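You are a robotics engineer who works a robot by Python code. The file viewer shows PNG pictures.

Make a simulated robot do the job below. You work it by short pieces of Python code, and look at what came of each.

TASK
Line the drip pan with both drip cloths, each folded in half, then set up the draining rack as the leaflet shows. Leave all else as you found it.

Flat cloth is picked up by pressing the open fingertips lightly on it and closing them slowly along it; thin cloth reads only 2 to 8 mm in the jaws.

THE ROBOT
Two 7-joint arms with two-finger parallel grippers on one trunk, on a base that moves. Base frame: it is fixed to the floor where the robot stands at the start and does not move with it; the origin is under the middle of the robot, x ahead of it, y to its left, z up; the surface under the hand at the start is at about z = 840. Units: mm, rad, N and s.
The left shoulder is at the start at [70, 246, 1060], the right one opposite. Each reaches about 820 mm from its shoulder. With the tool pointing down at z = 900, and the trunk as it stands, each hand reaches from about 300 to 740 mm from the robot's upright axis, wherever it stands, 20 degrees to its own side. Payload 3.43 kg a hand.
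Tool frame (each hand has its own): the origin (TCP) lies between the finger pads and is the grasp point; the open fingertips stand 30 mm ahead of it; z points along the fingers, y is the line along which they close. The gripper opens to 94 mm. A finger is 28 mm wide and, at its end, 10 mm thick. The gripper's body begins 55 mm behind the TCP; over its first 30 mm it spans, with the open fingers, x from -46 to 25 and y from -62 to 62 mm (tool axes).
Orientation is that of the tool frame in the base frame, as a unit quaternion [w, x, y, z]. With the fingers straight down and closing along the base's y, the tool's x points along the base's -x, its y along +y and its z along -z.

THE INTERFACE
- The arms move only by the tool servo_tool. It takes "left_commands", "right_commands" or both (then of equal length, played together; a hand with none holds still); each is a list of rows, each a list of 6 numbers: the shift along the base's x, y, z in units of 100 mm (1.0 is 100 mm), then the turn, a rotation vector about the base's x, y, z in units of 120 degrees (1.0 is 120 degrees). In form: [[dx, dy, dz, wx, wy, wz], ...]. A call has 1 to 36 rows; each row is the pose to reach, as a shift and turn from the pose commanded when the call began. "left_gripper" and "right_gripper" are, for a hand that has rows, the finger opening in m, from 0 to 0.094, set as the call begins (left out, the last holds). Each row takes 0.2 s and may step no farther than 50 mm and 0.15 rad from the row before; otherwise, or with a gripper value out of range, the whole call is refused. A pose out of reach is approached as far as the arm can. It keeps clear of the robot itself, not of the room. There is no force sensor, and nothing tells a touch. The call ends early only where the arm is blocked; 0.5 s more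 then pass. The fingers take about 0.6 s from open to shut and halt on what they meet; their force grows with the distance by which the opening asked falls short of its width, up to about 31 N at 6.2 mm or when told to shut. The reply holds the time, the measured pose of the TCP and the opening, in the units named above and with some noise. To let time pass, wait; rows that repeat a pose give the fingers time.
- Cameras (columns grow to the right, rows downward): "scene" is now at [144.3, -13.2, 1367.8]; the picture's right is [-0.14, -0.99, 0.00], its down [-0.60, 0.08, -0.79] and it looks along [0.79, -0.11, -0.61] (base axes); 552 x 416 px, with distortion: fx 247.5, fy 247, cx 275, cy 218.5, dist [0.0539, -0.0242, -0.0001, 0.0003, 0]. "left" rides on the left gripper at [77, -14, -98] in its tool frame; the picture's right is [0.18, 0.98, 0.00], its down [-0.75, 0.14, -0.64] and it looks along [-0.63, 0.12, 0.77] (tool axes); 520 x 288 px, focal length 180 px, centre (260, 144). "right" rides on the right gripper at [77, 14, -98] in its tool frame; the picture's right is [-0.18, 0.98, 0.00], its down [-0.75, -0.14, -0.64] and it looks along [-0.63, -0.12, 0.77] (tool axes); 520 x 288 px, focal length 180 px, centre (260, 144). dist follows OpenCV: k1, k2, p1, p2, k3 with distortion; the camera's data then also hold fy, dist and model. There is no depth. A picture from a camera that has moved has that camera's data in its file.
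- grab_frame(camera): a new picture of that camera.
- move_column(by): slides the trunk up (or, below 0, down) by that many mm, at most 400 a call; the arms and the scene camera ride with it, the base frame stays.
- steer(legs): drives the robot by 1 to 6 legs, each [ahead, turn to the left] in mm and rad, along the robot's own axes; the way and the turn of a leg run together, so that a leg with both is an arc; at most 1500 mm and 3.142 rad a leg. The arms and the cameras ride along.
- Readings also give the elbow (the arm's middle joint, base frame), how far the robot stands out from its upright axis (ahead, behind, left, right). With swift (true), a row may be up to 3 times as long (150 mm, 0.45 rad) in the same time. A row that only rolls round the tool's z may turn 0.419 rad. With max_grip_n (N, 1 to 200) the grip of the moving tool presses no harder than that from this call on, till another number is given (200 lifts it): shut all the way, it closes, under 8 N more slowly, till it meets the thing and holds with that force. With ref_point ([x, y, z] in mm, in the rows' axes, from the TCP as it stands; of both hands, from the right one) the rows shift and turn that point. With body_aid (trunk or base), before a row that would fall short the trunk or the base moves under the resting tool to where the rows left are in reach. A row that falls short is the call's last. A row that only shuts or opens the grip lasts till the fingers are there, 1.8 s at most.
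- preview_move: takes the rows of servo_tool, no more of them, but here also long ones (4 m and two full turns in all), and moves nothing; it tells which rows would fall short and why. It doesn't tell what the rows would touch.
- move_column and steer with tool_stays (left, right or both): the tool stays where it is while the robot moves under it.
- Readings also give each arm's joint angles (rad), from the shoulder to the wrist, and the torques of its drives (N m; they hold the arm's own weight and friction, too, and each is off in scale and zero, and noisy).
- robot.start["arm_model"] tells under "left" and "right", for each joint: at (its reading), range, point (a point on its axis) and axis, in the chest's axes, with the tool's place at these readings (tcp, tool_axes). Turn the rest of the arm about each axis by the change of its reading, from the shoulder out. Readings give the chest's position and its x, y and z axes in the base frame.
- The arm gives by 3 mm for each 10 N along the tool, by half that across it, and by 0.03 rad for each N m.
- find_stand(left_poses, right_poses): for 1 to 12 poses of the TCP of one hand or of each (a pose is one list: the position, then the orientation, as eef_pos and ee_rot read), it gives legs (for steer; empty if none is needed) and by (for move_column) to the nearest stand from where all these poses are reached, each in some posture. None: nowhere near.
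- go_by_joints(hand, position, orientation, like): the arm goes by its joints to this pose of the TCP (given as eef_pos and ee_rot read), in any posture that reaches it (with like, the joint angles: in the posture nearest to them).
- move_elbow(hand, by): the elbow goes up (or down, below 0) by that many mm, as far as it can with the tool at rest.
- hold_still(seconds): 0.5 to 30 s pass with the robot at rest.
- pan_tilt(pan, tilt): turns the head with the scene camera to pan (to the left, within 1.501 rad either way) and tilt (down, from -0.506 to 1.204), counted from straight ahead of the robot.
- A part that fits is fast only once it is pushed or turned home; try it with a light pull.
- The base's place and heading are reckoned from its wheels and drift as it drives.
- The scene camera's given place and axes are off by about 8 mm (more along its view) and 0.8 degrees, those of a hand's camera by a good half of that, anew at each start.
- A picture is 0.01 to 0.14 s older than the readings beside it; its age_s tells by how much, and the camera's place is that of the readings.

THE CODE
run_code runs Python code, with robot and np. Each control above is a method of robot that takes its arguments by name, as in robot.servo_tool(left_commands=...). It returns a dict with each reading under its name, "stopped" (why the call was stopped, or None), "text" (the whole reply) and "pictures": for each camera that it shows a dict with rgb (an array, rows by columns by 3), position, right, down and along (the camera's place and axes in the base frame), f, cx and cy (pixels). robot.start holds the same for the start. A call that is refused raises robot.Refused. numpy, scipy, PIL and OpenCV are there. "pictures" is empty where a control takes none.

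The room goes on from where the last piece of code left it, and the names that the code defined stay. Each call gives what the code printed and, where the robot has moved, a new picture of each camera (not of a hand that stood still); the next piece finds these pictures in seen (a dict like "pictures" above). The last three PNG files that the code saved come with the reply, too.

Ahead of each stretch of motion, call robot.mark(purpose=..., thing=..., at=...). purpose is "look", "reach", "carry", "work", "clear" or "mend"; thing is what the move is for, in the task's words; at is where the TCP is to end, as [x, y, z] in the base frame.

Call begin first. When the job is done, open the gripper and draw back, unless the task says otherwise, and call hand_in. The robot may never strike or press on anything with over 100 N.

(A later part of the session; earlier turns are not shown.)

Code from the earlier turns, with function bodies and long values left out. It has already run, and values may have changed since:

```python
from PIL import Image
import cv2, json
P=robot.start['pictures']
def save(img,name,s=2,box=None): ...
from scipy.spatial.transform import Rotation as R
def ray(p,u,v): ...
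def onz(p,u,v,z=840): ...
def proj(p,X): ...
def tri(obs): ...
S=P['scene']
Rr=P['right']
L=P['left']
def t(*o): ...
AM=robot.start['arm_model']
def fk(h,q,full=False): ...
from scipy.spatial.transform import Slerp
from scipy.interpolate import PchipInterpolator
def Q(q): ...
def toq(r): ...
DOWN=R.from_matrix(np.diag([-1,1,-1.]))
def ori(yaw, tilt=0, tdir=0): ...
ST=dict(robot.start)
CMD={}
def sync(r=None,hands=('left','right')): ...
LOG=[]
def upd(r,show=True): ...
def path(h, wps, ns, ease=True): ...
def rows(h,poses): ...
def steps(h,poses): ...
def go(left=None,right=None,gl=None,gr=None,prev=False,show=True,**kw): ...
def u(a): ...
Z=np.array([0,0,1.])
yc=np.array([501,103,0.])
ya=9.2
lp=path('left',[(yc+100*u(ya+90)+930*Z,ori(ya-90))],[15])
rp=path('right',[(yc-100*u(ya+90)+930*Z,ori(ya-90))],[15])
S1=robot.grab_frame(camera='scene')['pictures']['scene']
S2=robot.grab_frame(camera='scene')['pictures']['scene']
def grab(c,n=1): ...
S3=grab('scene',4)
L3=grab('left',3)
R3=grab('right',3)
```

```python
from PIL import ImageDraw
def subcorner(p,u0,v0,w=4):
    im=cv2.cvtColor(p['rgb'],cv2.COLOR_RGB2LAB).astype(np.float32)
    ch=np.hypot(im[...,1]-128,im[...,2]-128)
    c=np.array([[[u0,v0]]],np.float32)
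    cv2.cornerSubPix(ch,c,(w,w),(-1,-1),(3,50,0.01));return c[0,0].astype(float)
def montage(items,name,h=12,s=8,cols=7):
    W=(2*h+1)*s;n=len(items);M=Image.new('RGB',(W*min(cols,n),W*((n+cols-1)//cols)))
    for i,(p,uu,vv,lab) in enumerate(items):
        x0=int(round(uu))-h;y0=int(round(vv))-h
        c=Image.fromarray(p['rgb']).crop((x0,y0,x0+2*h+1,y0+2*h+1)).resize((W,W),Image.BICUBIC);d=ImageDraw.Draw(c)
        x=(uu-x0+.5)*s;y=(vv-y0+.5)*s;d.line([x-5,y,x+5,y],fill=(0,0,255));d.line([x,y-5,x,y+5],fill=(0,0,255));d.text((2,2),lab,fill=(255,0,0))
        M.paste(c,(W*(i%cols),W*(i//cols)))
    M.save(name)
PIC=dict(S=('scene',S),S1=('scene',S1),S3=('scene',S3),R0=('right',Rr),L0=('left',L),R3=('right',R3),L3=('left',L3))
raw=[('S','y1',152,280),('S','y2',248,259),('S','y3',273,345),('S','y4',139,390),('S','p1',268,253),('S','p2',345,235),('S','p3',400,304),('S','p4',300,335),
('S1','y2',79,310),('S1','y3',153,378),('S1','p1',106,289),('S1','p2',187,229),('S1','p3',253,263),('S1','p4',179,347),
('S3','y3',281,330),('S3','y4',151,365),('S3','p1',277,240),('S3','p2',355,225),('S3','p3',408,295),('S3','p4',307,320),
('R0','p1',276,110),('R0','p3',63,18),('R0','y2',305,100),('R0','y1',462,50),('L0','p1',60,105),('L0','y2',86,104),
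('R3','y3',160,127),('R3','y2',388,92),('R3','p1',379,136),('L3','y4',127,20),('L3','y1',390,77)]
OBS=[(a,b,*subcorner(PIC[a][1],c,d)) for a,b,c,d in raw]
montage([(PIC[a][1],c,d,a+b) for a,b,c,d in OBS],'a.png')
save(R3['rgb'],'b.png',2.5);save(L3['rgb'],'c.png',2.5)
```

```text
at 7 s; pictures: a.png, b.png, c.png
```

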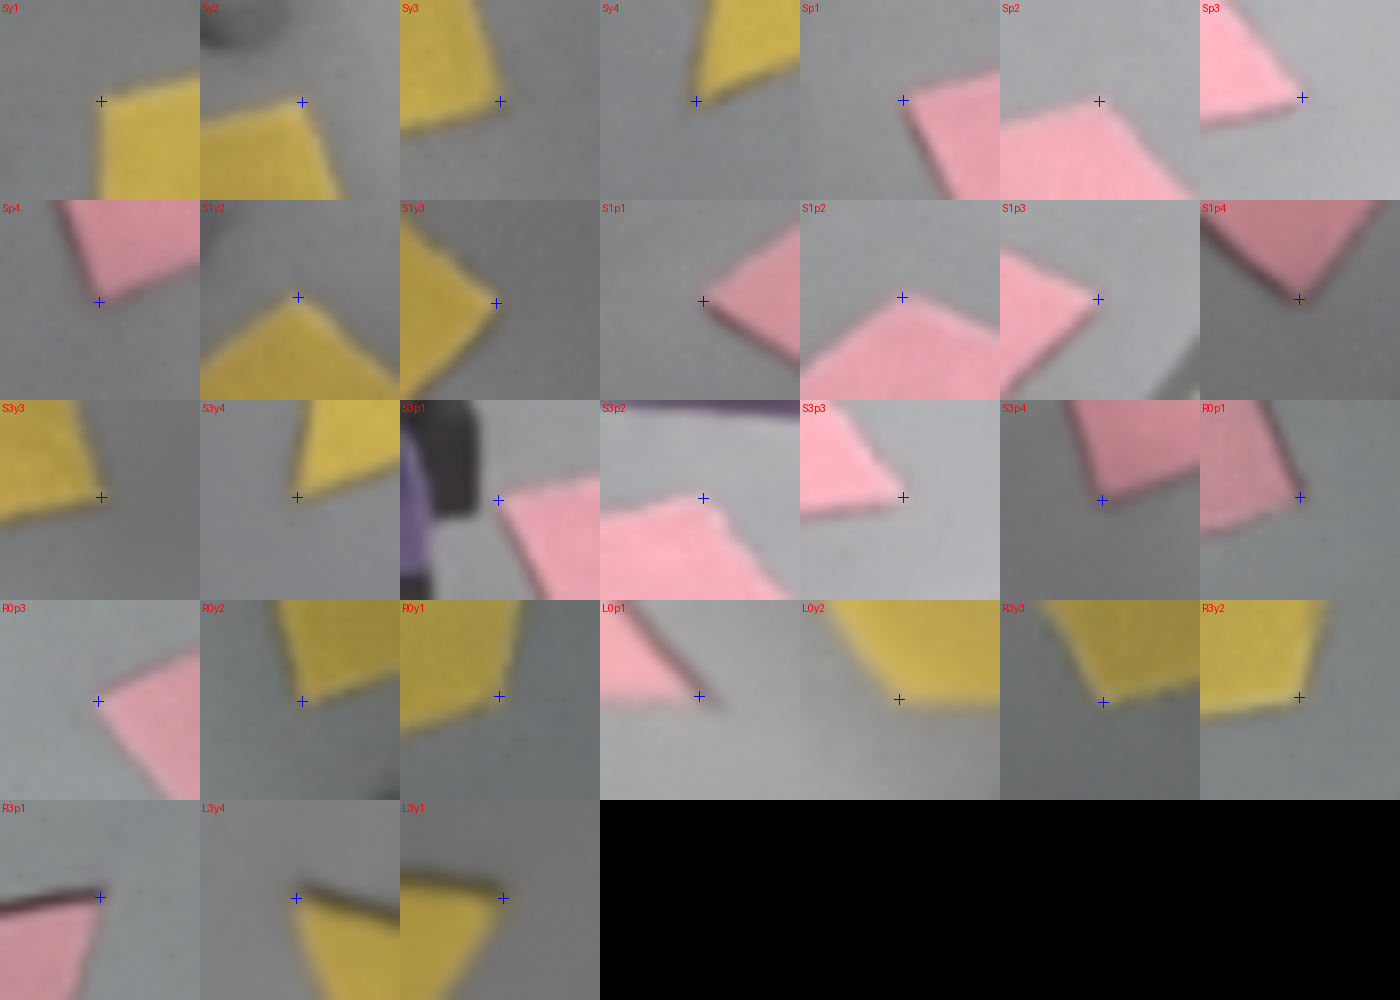

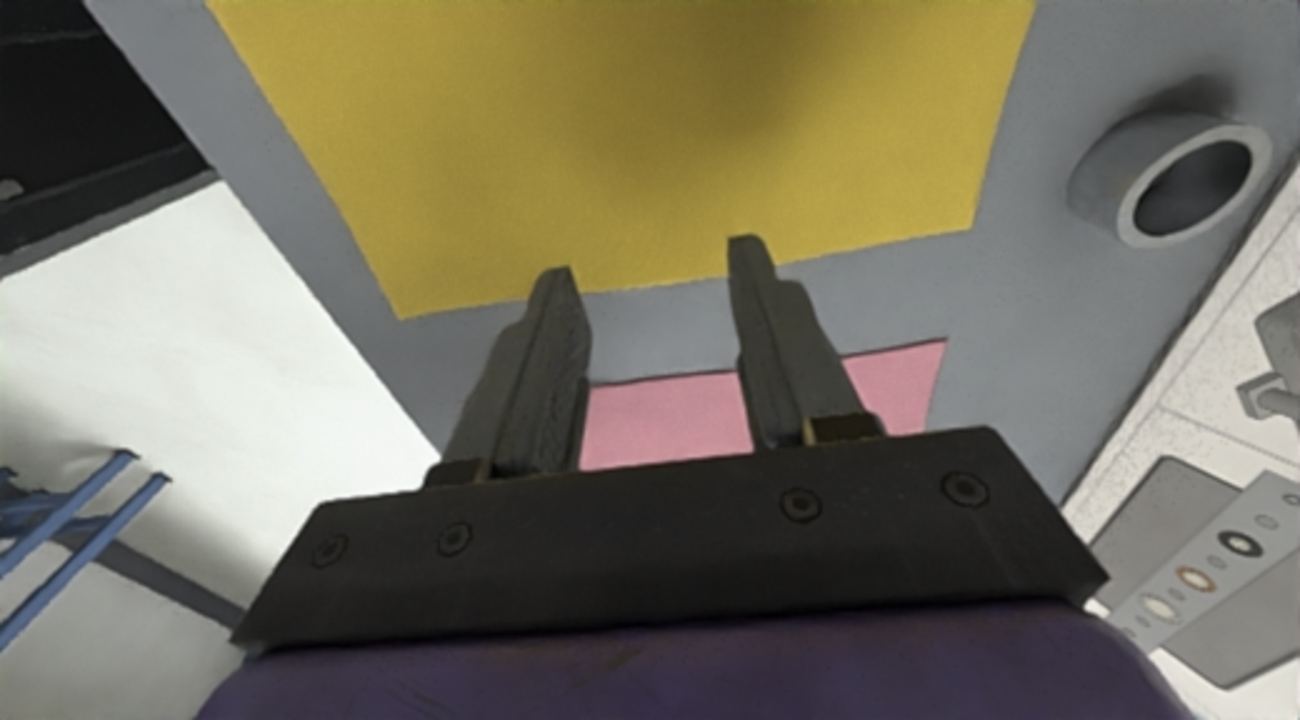

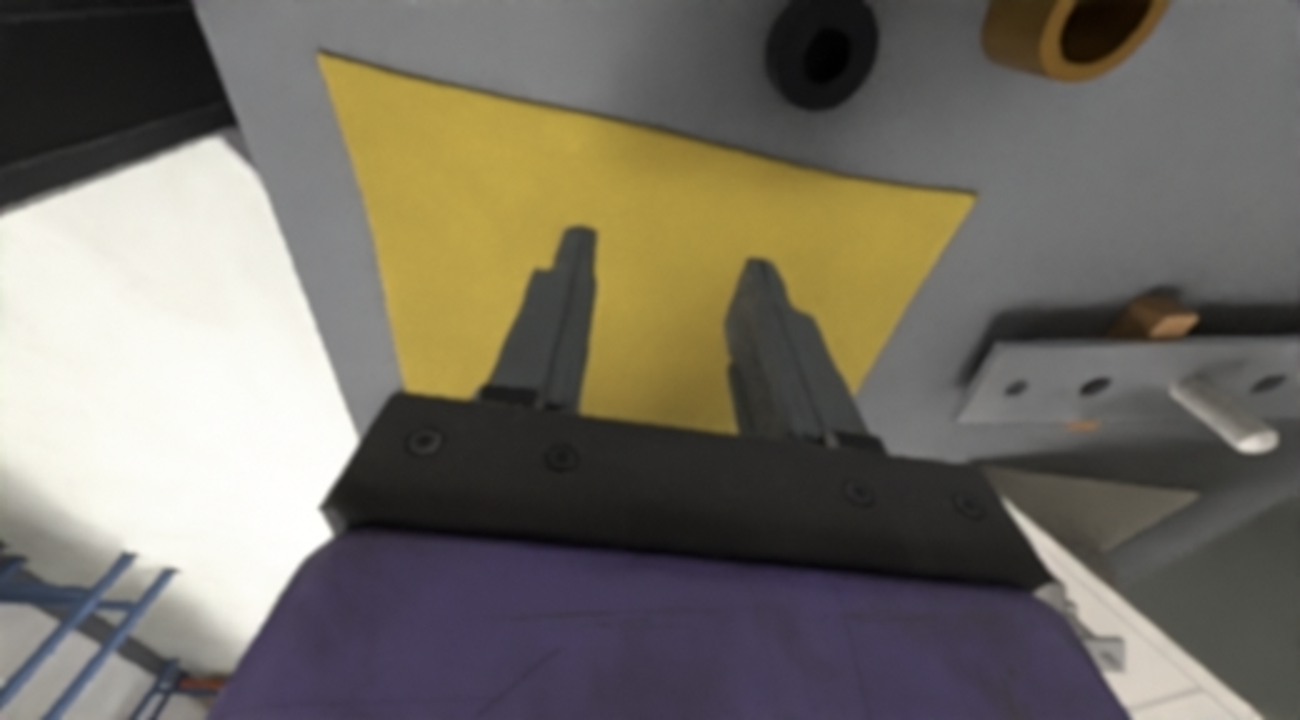

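```python
from scipy.optimize import least_squares
def corr(p,c):
    q=dict(p);A=np.stack([p['right'],p['down'],p['along']],1).astype(float)
    U,_,Vt=np.linalg.svd(A);A=U@Vt
    q['position']=np.array(p['position'])+A@c[3:6];A=A@R.from_rotvec(c[:3]).as_matrix()
    q['right'],q['down'],q['along']=A.T;return q
def toolcam(p,pos,quat):
    r=Q(quat).inv();q=dict(p);q['position']=r.apply(np.array(p['position'])-pos)
    for k in('right','down','along'):q[k]=r.apply(p[k])
    return q
s0=robot.start
TC={}
for h,sg in(('left',-1),('right',1)):
    a=toolcam(P[h],np.array(s0[h+'_eef_pos']),s0[h+'_ee_rot']);b=toolcam(dict(left=L3,right=R3)[h],np.array(ST[h+'_eef_pos']),ST[h+'_ee_rot'])
    print(h,np.round(a['position'],2).tolist(),np.round(b['position'],2).tolist(),np.round(a['along'],4).tolist(),np.round(b['along'],4).tolist())
    for k in('position','right','down','along'):a[k]=(a[k]+b[k])/2
    TC[h]=a
def blob(p,u0,v0): return (u0/2.5-.3,v0/2.5-.3)
SCR=dict(right=[blob(0,*x) for x in[(329,550),(455,539),(801,505),(966,489)]],left=[blob(0,*x) for x in[(424,441),(561,457),(859,492),(968,503)]])
names=['y1','y2','y3','y4','p1','p2','p3','p4']
X0=np.array([onz(S,c,d)[:2] for a,b,c,d in OBS[:8]])
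def res(x):
    C=dict(scene=x[:6],left=x[6:12],right=x[12:18]);z=x[18];sc=x[19:23];X=x[23:].reshape(-1,2);o=[]
    for a,b,c,d in OBS:
        cam,p=PIC[a];o+=list((proj(corr(p,C[cam]),[*X[names.index(b)],z])[0]-[c,d])/(0.5 if a!='L0' else 1))
    for h in SCR:
        pts=[[sc[0],-sc[2],sc[1]],[sc[0],-sc[3],sc[1]],[sc[0],sc[3],sc[1]],[sc[0],sc[2],sc[1]]]
        o+=list(((proj(corr(TC[h],C[h]),pts)-SCR[h])/0.7).ravel())
    o+=list(C['scene'][:3]/0.01)+list(C['scene'][3:]/[5,5,8])
    for h in SCR:o+=list(C[h][:3]/0.006)+list(C[h][3:]/3)
    o+=[(z-842)/5]
    return np.array(o)
x0=np.concatenate([np.zeros(18),[842,25,-70,40,20],X0.ravel()])
so=least_squares(res,x0,x_scale='jac');x=so.x
cov=np.linalg.inv(so.jac.T@so.jac);sd=np.sqrt(np.diag(cov))
CAL=dict(scene=x[:6],left=x[6:12],right=x[12:18])
for k in CAL:print(k,np.round(np.degrees(CAL[k][:3]),2).tolist(),CAL[k][3:])
print('z',x[18],sd[18],'screws',x[19:23],'cost',so.cost);print(x[23:].reshape(-1,2),sd[23:]);print(so.fun)
```

```text
left [76.64, -15.45, -97.35] [77.27, -14.43, -97.66] [-0.6293, 0.1169, 0.7683] [-0.6323, 0.117, 0.7659]
right [76.93, 14.75, -99.05] [77.36, 14.16, -99.1] [-0.6292, -0.1183, 0.7682] [-0.6329, -0.1148, 0.7657]
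scene [-0.0, -0.07, 0.47] [ 2.3 -1.4 -7.1]
left [-0.59, -0.15, -0.23] [-3.3  4.3 -2.1]
right [0.15, -0.41, -0.11] [-0.9  0.5  7.2]
z 841.4771960131144 1.8950642539646176 screws [ 25.8 -65.6  37.7  20.7] cost 15.151241004113881
[[ 608.8  251.1]
 [ 650.2   -4.4]
 [ 392.6  -44.4]
 [ 351.9  211.5]
 [ 662.9  -64. ]
 [ 704.6 -318. ]
 [ 447.3 -358.7]
 [ 405.5 -104.2]] [0.8 1.  0.6 0.8 0.8 0.7 0.7 0.8 0.8 0.9 2.  1.7 1.1 1.1 0.9 0.9]
[ 0.6  0.7  0.8 -0.4  0.7  0.4 -0.4 -0.4  0.1 -0.6  0.6  0.1 -0.4  0.2 -0.  -0.  -0.4 -0.4  0.4  0.3 -0.  -0.1  0.6 -0.3 -0.5  0.4 -0.3 -0.1 -0.
  0.1 -0.6  0.2  0.3 -0.1 -1.2 -0.  -0.2 -0.5  0.3  0.2  0.5  0.5 -0.7  0.2  0.6  0.3  0.4  0.4  0.1  0.3 -0.6  0.3  0.6 -0.8 -0.4 -0.3 -0.6 -0.2
 -0.1  0.4  0.   0.   0.3  0.7 -0.2 -0.1  0.1 -0.1 -0.2 -0.2 -0.1 -0.4  0.1 -0.3 -0.3 -0.3  0.3  0.8 -0.  -0.1  0.8  0.5 -0.3 -0.9  0.4 -1.2 -0.3
 -0.3  0.2  2.4 -1.7 -0.4 -0.7 -1.1  1.4 -0.7 -0.1]
at 7 s; pictures: none, as the robot has not moved
```

```python
def C(p,cam): return corr(p,CAL[cam])
def mask(p,col):
    lab=cv2.cvtColor(p['rgb'],cv2.COLOR_RGB2LAB).astype(int);a=lab[...,1]-128;b=lab[...,2]-128
    m=(b>25)&(a<10) if col=='y' else (a>14)&(b>-6)&(b<16)
    return m.astype(np.uint8)
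def contour(p,col,z=841.5):
    cs,_=cv2.findContours(mask(p,col),cv2.RETR_EXTERNAL,cv2.CHAIN_APPROX_NONE);c=max(cs,key=cv2.contourArea)[:,0]
    return np.array([onz(p,a,b,z) for a,b in c])
def edges(pts,c,ang):
    d=pts-c;a=d@u(ang);b=d@u(ang+90)
    for nm,m,v,w in(('far',(a>110)&(abs(b)<115),a,b),('near',(a<-110)&(abs(b)<115),a,b),('left',(b>110)&(abs(a)<115),b,a),('right',(b<-110)&(abs(a)<115),b,a)):
        if m.sum()>5:print(nm,np.round(v[m].mean(),1),np.round([v[m&(abs(w-k)<20)].mean() for k in(-100,-50,0,50,100)],1))
yc=np.array([500.9,103.5,0]);ya=9.05
edges(contour(C(S,'scene'),'y'),yc,ya)
pc=np.array([555.1,-211.2,0]);edges(contour(C(S,'scene'),'p'),pc,9.2)
lp=path('left',[(yc+100*u(ya+90)+868*Z,ori(ya-90))],[7]);rp=path('right',[(yc-100*u(ya+90)+868*Z,ori(ya-90))],[7])
print(ST['left_joint torques'],ST['right_joint torques'])
robot.mark(purpose='reach',thing='yellow drip cloth',at=[float(x) for x in lp[-1][0]])
r=go(lp,rp);print(lp[-1][0],rp[-1][0]);print(ST['left_joint torques'],ST['right_joint torques'])
```

```text
far 130.6 [128.3 129.8 132.6 131.2 130. ]
near -126.1 [-127.5 -125.4 -126.  -125.3 -127.2]
left 127.0 [127.9 127.8 127.2 125.3 126. ]
right -129.8 [-127.4 -128.8 -132.1 -131.3 -129.4]
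far 130.8 [127.5 131.  133.3 131.9 129.1]
near -126.2 [-127.9 -126.  -126.1 -124.8 -126.7]
left 126.3 [127.5 127.2 126.3 124.7 125.5]
right -130.3 [-128.2 -129.4 -132.5 -131.8 -129.8]
[11.65, 1.3, 0.69, -6.7, 0.04, 0.04, 0.04] [16.3, 2.81, 4.87, -4.48, 0.03, 0.0, 0.11]
t 8.2 stopped None base [-4.2, -1.5, 0.001] chest [-1.5, -0.6, 1059.7]
  left [484.8, 202.9, 872.2] [0.001, 0.648, 0.761, 0.001] gap 46.4 q [2.594, 0.003, 0.126, 1.878, 0.115, -0.841, -1.007] elb [247.9, 245.1, 1292.7]
  right [516.7, 4.2, 871.1] [0.002, 0.648, 0.762, 0.002] gap 45.6 q [2.047, 0.105, 0.958, 1.417, 1.787, 1.37, -1.087] elb [334.9, -250.6, 1178.4]
[485.2 202.3 868. ] [516.6   4.7 868. ]
[9.11, 0.82, 0.57, -3.9, 0.1, 0.06, 0.02] [12.07, 0.54, 3.25, -1.5, 0.4, 0.31, 0.04]
at 8 s; pictures: scene, right, left
```

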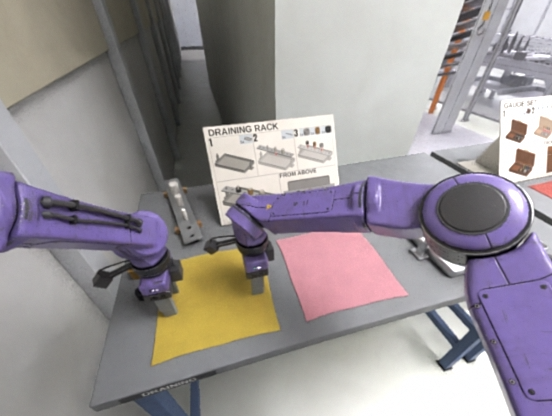

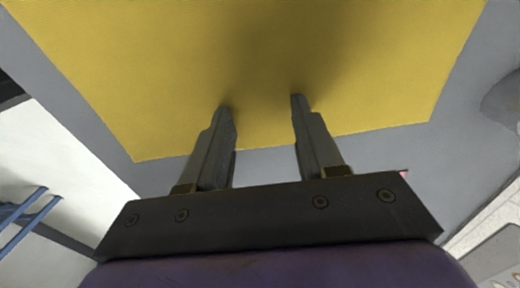

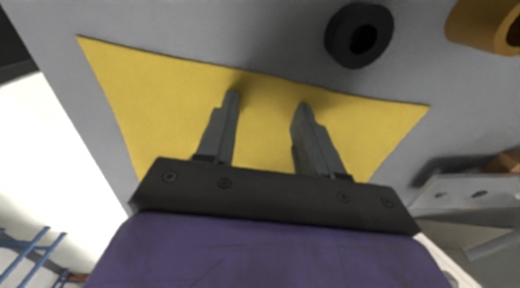

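```python
def hold(h,n,d=(0,0,0)): return [(CMD[h][0]+np.array(d,float),CMD[h][1])]*n
robot.mark(purpose='work',thing='yellow drip cloth',at=[float(x) for x in CMD['left'][0]])
r=go(hold('left',8,(0,0,1.2)),hold('right',8,(0,0,1.0)),gl=0,gr=0,max_grip_n=7)
```

```text
t 10.4 stopped None base [-4.2, -1.5, 0.001] chest [-1.5, -0.6, 1059.4]
  left [484.2, 201.5, 871.6] [0.001, 0.649, 0.761, 0.002] gap 22.3 q [2.599, 0.002, 0.127, 1.881, 0.115, -0.84, -1.007] elb [243.7, 242.3, 1290.7]
  right [515.9, 4.5, 871.8] [0.0, 0.649, 0.761, 0.001] gap 23.2 q [2.047, 0.105, 0.958, 1.417, 1.789, 1.374, -1.086] elb [334.9, -250.6, 1178.4]
at 11 s; pictures: scene, right, left
```

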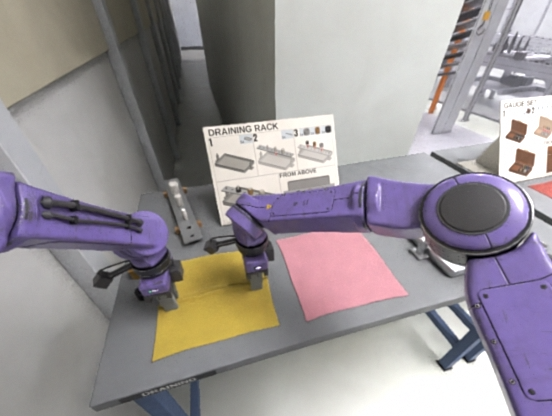

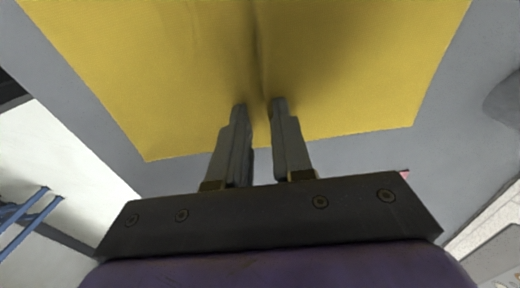

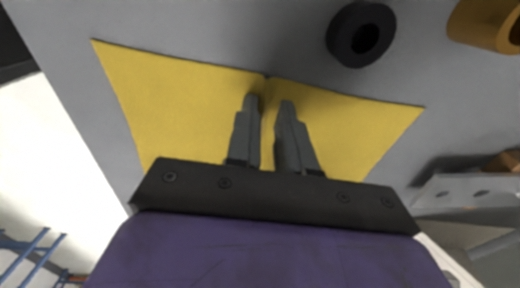

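```python
r=go(hold('left',4),hold('right',4),gl=0,gr=0,max_grip_n=200)
L4=grab('left',2);R4=grab('right',2);S4=grab('scene',2)
save(L4['rgb'],'a.png',5,(160,40,380,190));save(R4['rgb'],'b.png',5,(160,30,380,190));save(S4['rgb'],'c.png',6,(130,230,300,380))
```

```text
t 11.9 stopped None base [-4.2, -1.5, 0.001] chest [-1.6, -0.7, 1059.4]
  left [483.8, 201.2, 871.6] [0.001, 0.649, 0.761, 0.001] gap 5.5 q [2.599, 0.003, 0.127, 1.883, 0.115, -0.838, -1.007] elb [243.7, 242.3, 1290.7]
  right [515.5, 4.4, 871.8] [0.002, 0.65, 0.76, 0.003] gap 2.7 q [2.049, 0.106, 0.958, 1.422, 1.787, 1.368, -1.08] elb [333.1, -251.6, 1178.6]
at 12 s; pictures: scene, right, left, a.png, b.png, c.png
```

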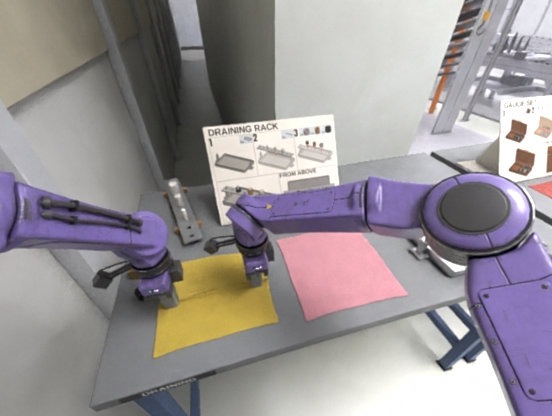

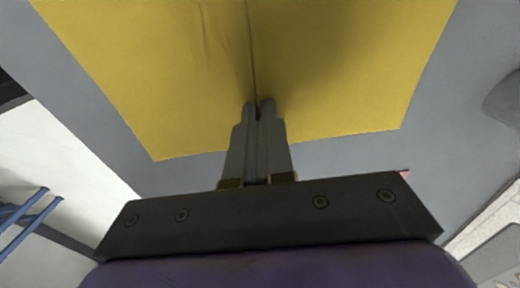

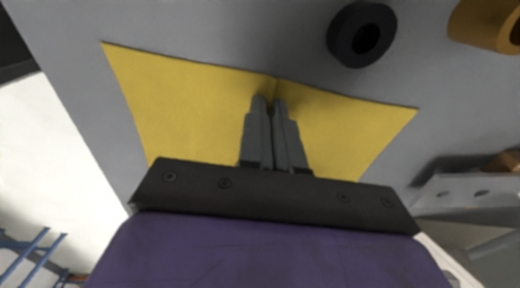

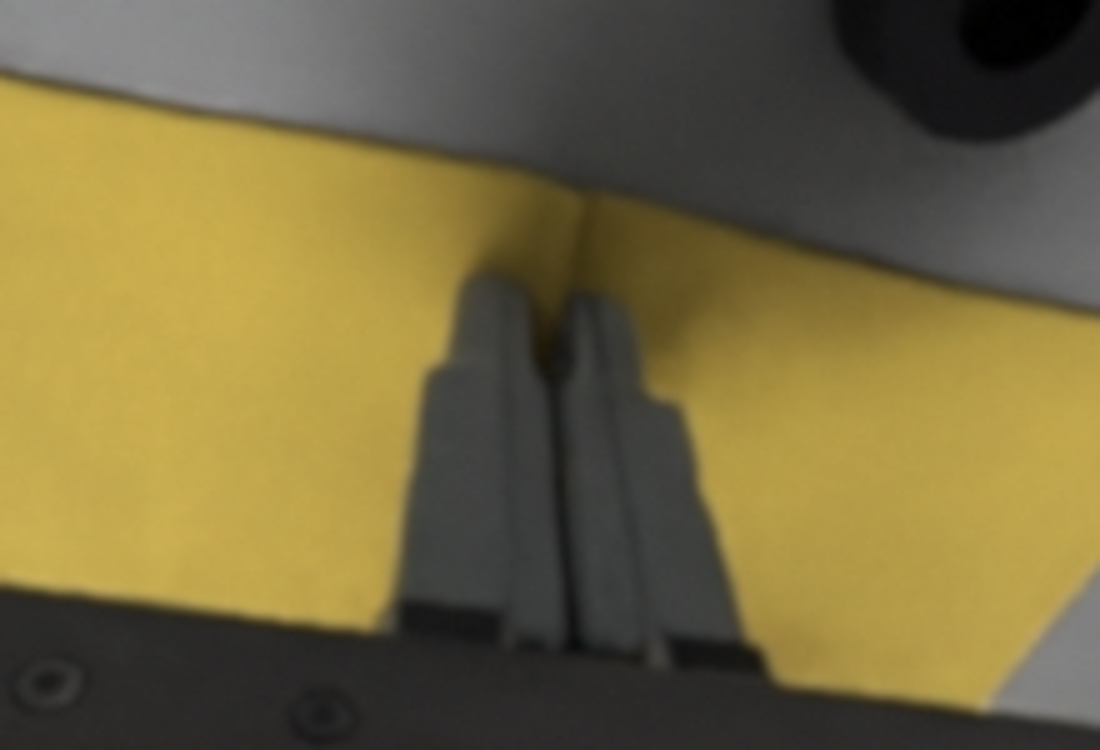

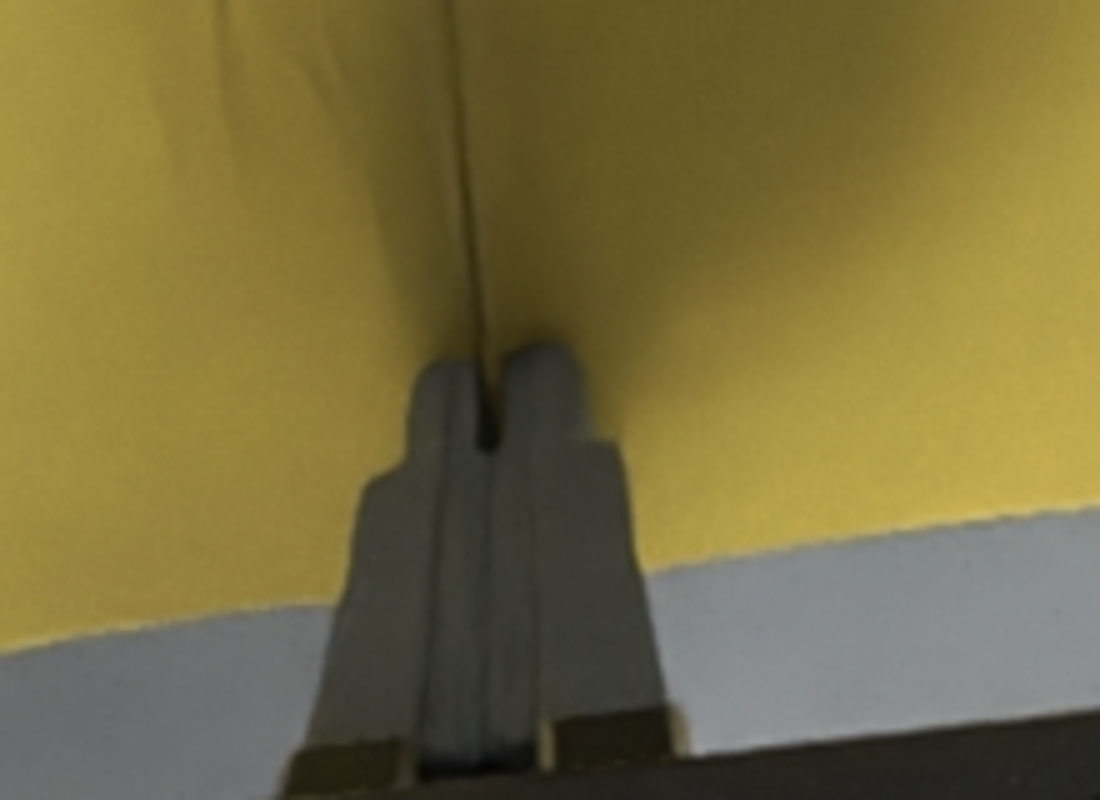

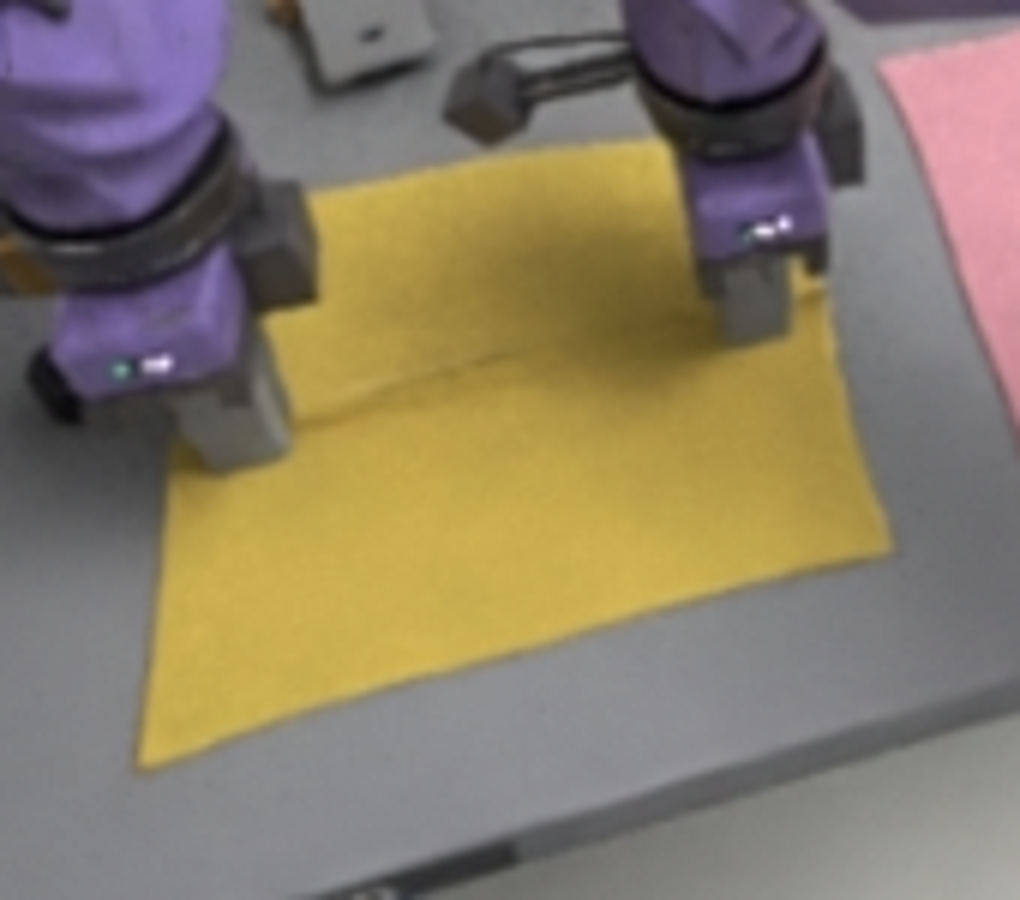

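```python
lp=path('left',[(yc+100*u(ya+90)+1050*Z,ori(ya-90))],[11]);rp=path('right',[(yc-100*u(ya+90)+1050*Z,ori(ya-90))],[11])
robot.mark(purpose='work',thing='yellow drip cloth',at=[float(x) for x in lp[-1][0]])
r=go(lp,rp)
def oz(p,cam,a,b,z,s=2.5): return onz(C(p,cam),(a+.5)/s-.5,(b+.5)/s-.5,z)
def tr(*o,s=2.5):
    X,rs=tri([(C(p,cam),(a+.5)/s-.5,(b+.5)/s-.5) for p,cam,a,b in o]);return X,rs
print('table',oz(S3,'scene',225,1018,840),oz(S3,'scene',1200,733,840),oz(S2,'scene',852,437,840),oz(S,'scene',325,523,840))
print('post',tr((S,'scene',1042,610),(Rr,'right',103,296),(S1,'scene',616,523)),oz(S2,'scene',743,408,920))
print('pan',tr((S,'scene',990,595),(Rr,'right',247,357)),tr((S,'scene',1103,703),(Rr,'right',15,163)),tr((S,'scene',1182,545),(Rr,'right',35,432)))
print('wall',oz(L,'left',703,20,0),oz(L,'left',698,115,0),oz(L,'left',676,122,0),'legs',oz(S1,'scene',770,738,0),oz(S1,'scene',797,700,0),oz(S1,'scene',920,478,0))
print(ST['stands out'])
S5=grab('scene',2);save(S5['rgb'],'a.png',2.5)
```

```text
t 14.7 stopped None base [-4.2, -1.5, 0.001] chest [-0.3, -0.2, 1059.6]
  left [485.1, 201.4, 1050.4] [0.0, 0.649, 0.761, 0.001] gap 2.1 q [2.902, 0.045, 0.159, 1.716, 0.316, -1.415, -0.834] elb [168.1, 258.4, 1334.3]
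  right [517.8, 5.3, 1049.7] [0.001, 0.65, 0.76, 0.002] gap 2.7 q [2.318, 0.086, 1.035, 1.237, 1.859, 1.787, -1.384] elb [294.2, -246.0, 1245.2]
table [297.4 297.6 840. ] [ 436.5 -528.1  840. ] [ 505.  -934.6  840. ] [968.5 412.3 840. ]
post (array([ 565.8, -452.9,  912.3]), [array([0.8, 0.8]), array([0.2, 0.2]), array([-0.7, -0.3])]) [ 616.  -774.1  920. ]
pan (array([ 658.9, -463.6,  857. ]), [array([ 0.5, -1.2]), array([ 1. , -1.5])]) (array([ 484.9, -482.9,  862.9]), [array([ 0.7, -1.1]), array([ 1.7, -1.5])]) (array([ 703.9, -749.2,  864.7]), [array([ 0.1, -0.4]), array([ 0.3, -0.5])])
wall [434.7 468.1   0. ] [613.8 503.6   0. ] [638.5 455.    0. ] legs [ 541.6 -862.6    0. ] [  553.8 -1002.8     0. ] [  774.4 -2199.      0. ]
[571.0, 272.0, 309.0, 322.0]
at 16 s; pictures: scene, right, left, a.png
```

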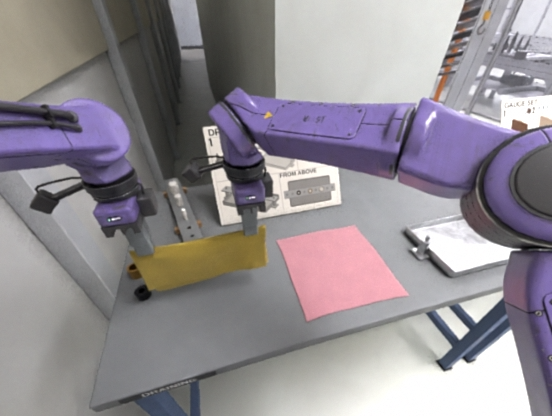

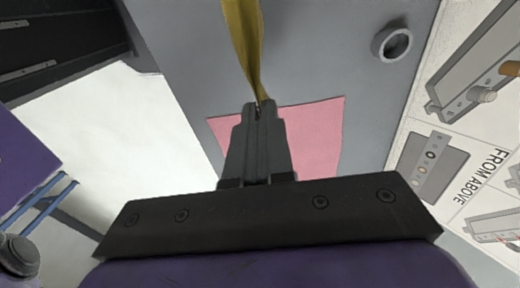

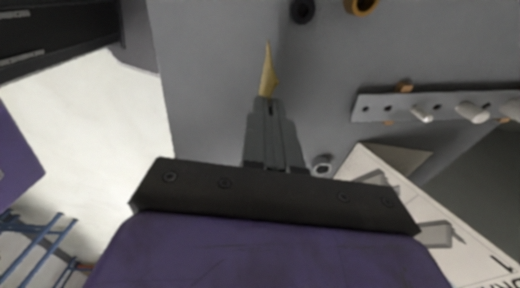

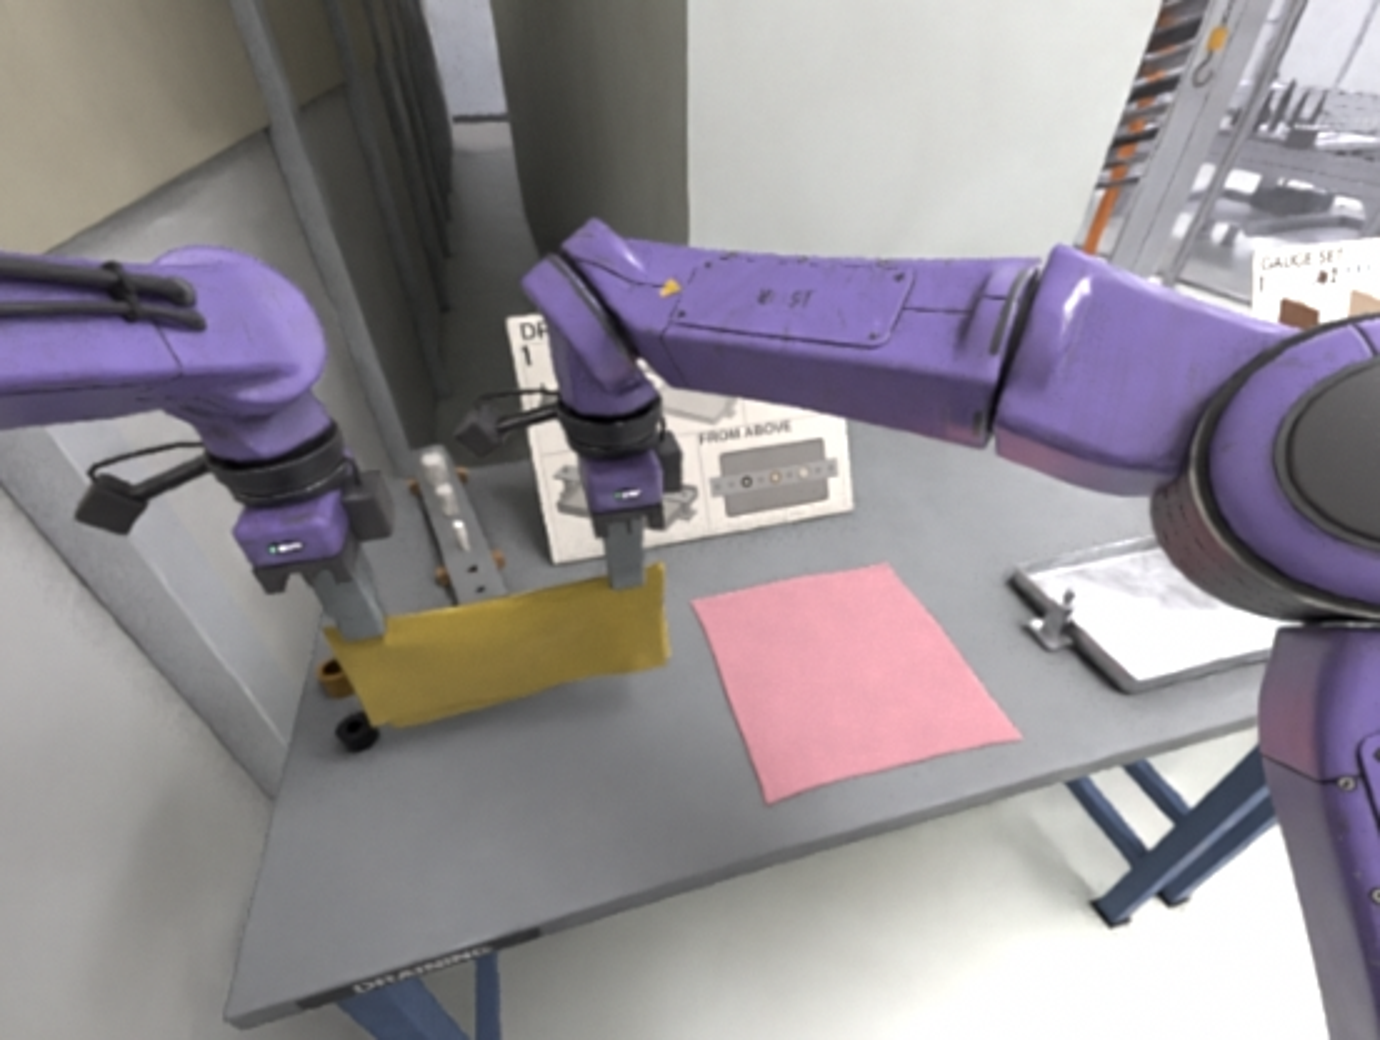

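```python
L5=grab('left',4);R5=grab('right',4)
def br(im,g=0.55): return (255*(im/255.)**g)
save(br(L5['rgb']),'a.png',5,(0,0,260,160));save(br(R5['rgb']),'b.png',5,(0,0,260,160))
save(R5['rgb'],'c.png',7,(370,0,520,260))
```

```text
at 16 s; pictures: a.png, b.png, c.png
```

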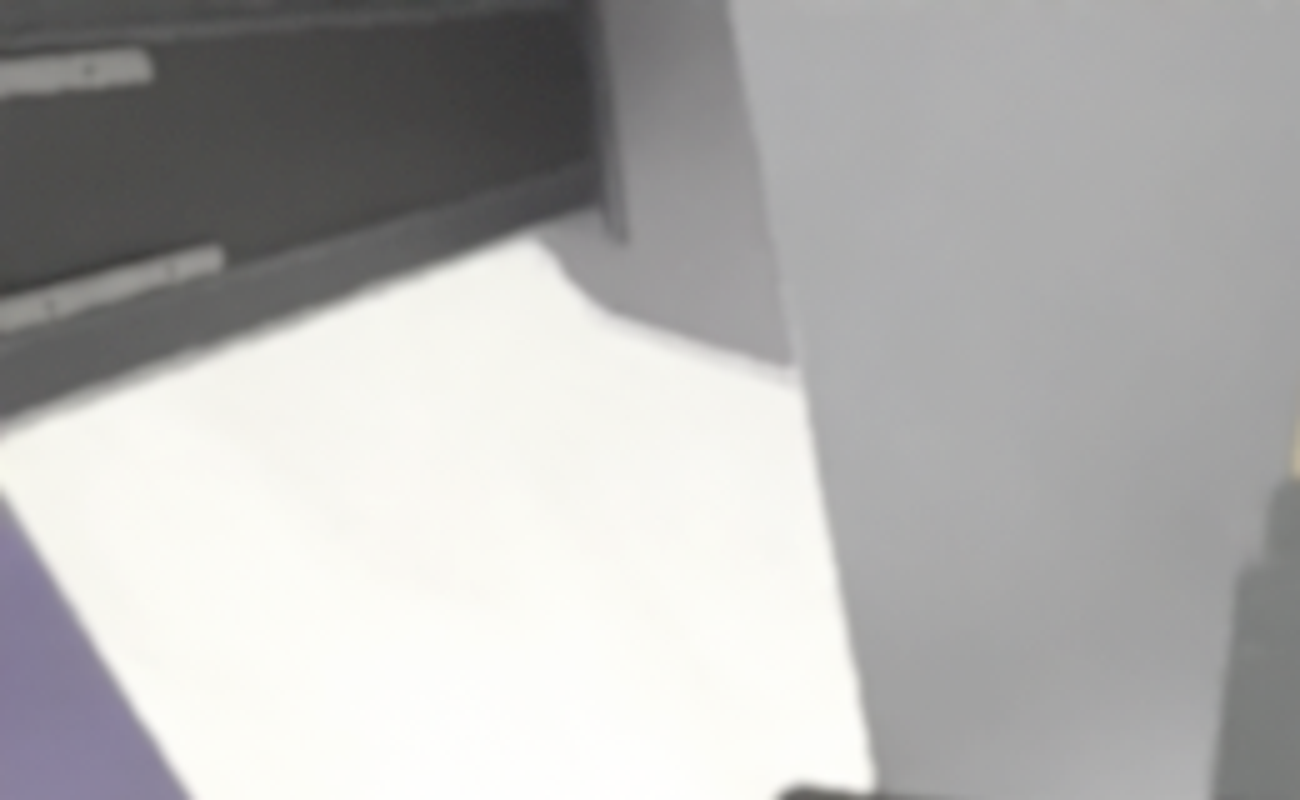

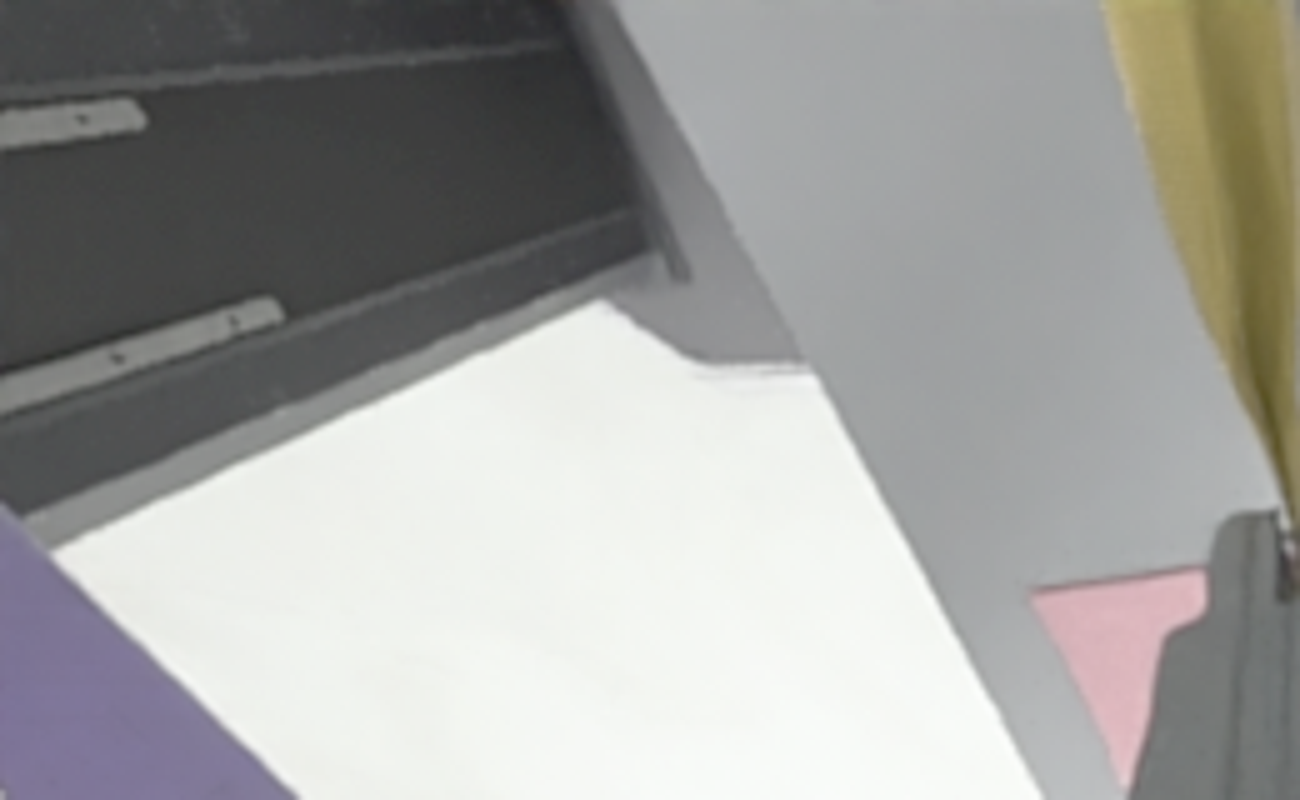

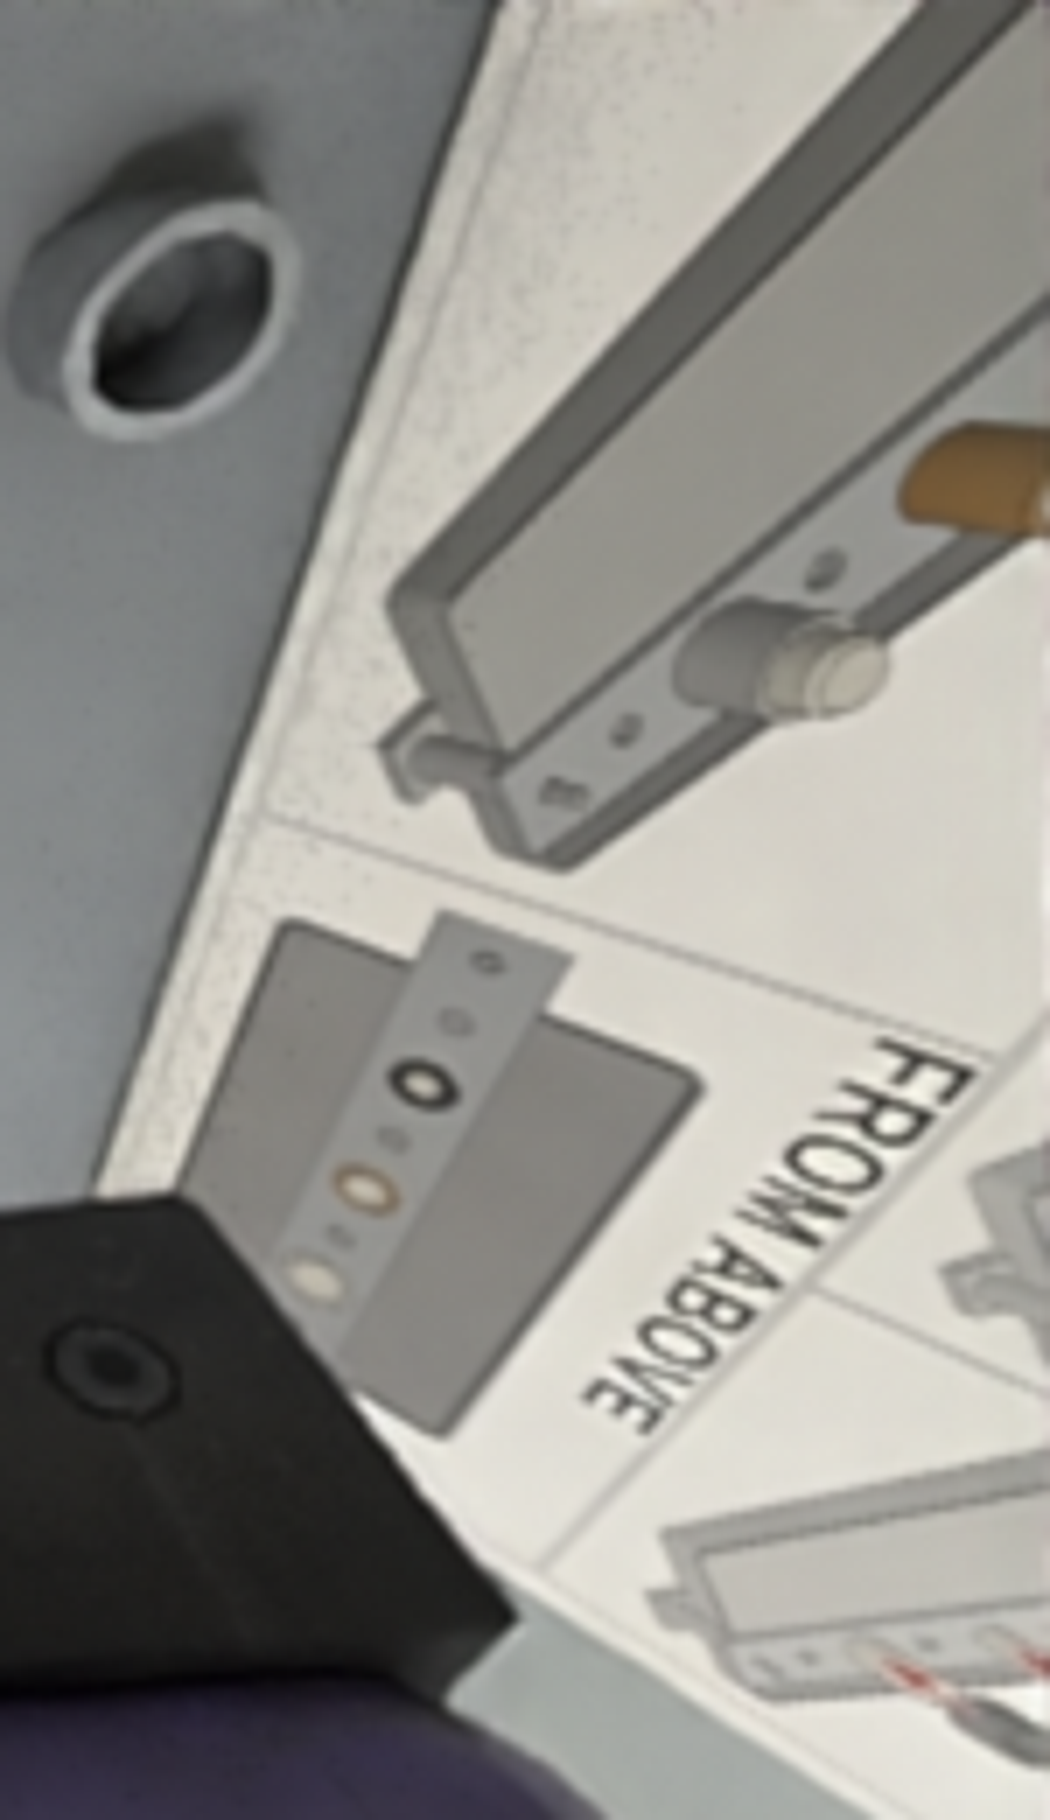

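```python
print(tr((L5,'left',610,315),(R5,'right',700,362),s=5),tr((L5,'left',625,243),(R5,'right',688,280),s=5))
robot.mark(purpose='carry',thing='yellow drip cloth',at=[555,-230,1050])
r=upd(robot.steer(legs=[[60,-1.424],[477,0],[0,1.585]]));sync(r);print(r['text'][:300])
r=upd(robot.pan_tilt(pan=-0.25,tilt=0.85),False)
S6=grab('scene',3);L6=grab('left',3);R6=grab('right',3);save(S6['rgb'],'a.png',2.5)
```

```text
(array([ -56.9, -183.5,  279.6]), [array([-0.,  0.]), array([ 0., -0.])]) (array([ -38.5, -114.3,  275.4]), [array([ 0.1, -0. ]), array([-0.1,  0. ])])
t 26.1 stopped None base [119.0, -499.3, 0.163] chest [116.8, -498.5, 1060.0]
  left [564.5, -224.4, 1049.9] [0.0, 0.586, 0.81, 0.001] gap 2.1 q [2.901, 0.045, 0.159, 1.714, 0.316, -1.417, -0.831] elb [242.3, -221.5, 1332.2]
  right [627.2, -411.1, 1051.3] [0.0, 0.584, 0.812, 0.001] gap 2.5 q [2.318, 0.084, 1.037, 1.234, 1.857, 1.792, -1.391] elb [444.4, -692.9, 1245.6]
time: 26.1
left_eef_pos: [564.5, -224.4, 1049.9]
left_ee_rot: [0.0, 0.586, 0.81, 0.001]
left_finger_gap: 2.1
left_joint angles: [2.901, 0.045, 0.159, 1.714, 0.316, -1.417, -0.831]
left_joint torques: [10.33, 1.06, 0.69, -7.82, 0.03, 0.07, 0.07]
left_elbow: [242.3, -221.5, 1332.2]
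right_eef_pos: [627
at 27 s; pictures: scene, right, left, a.png
```

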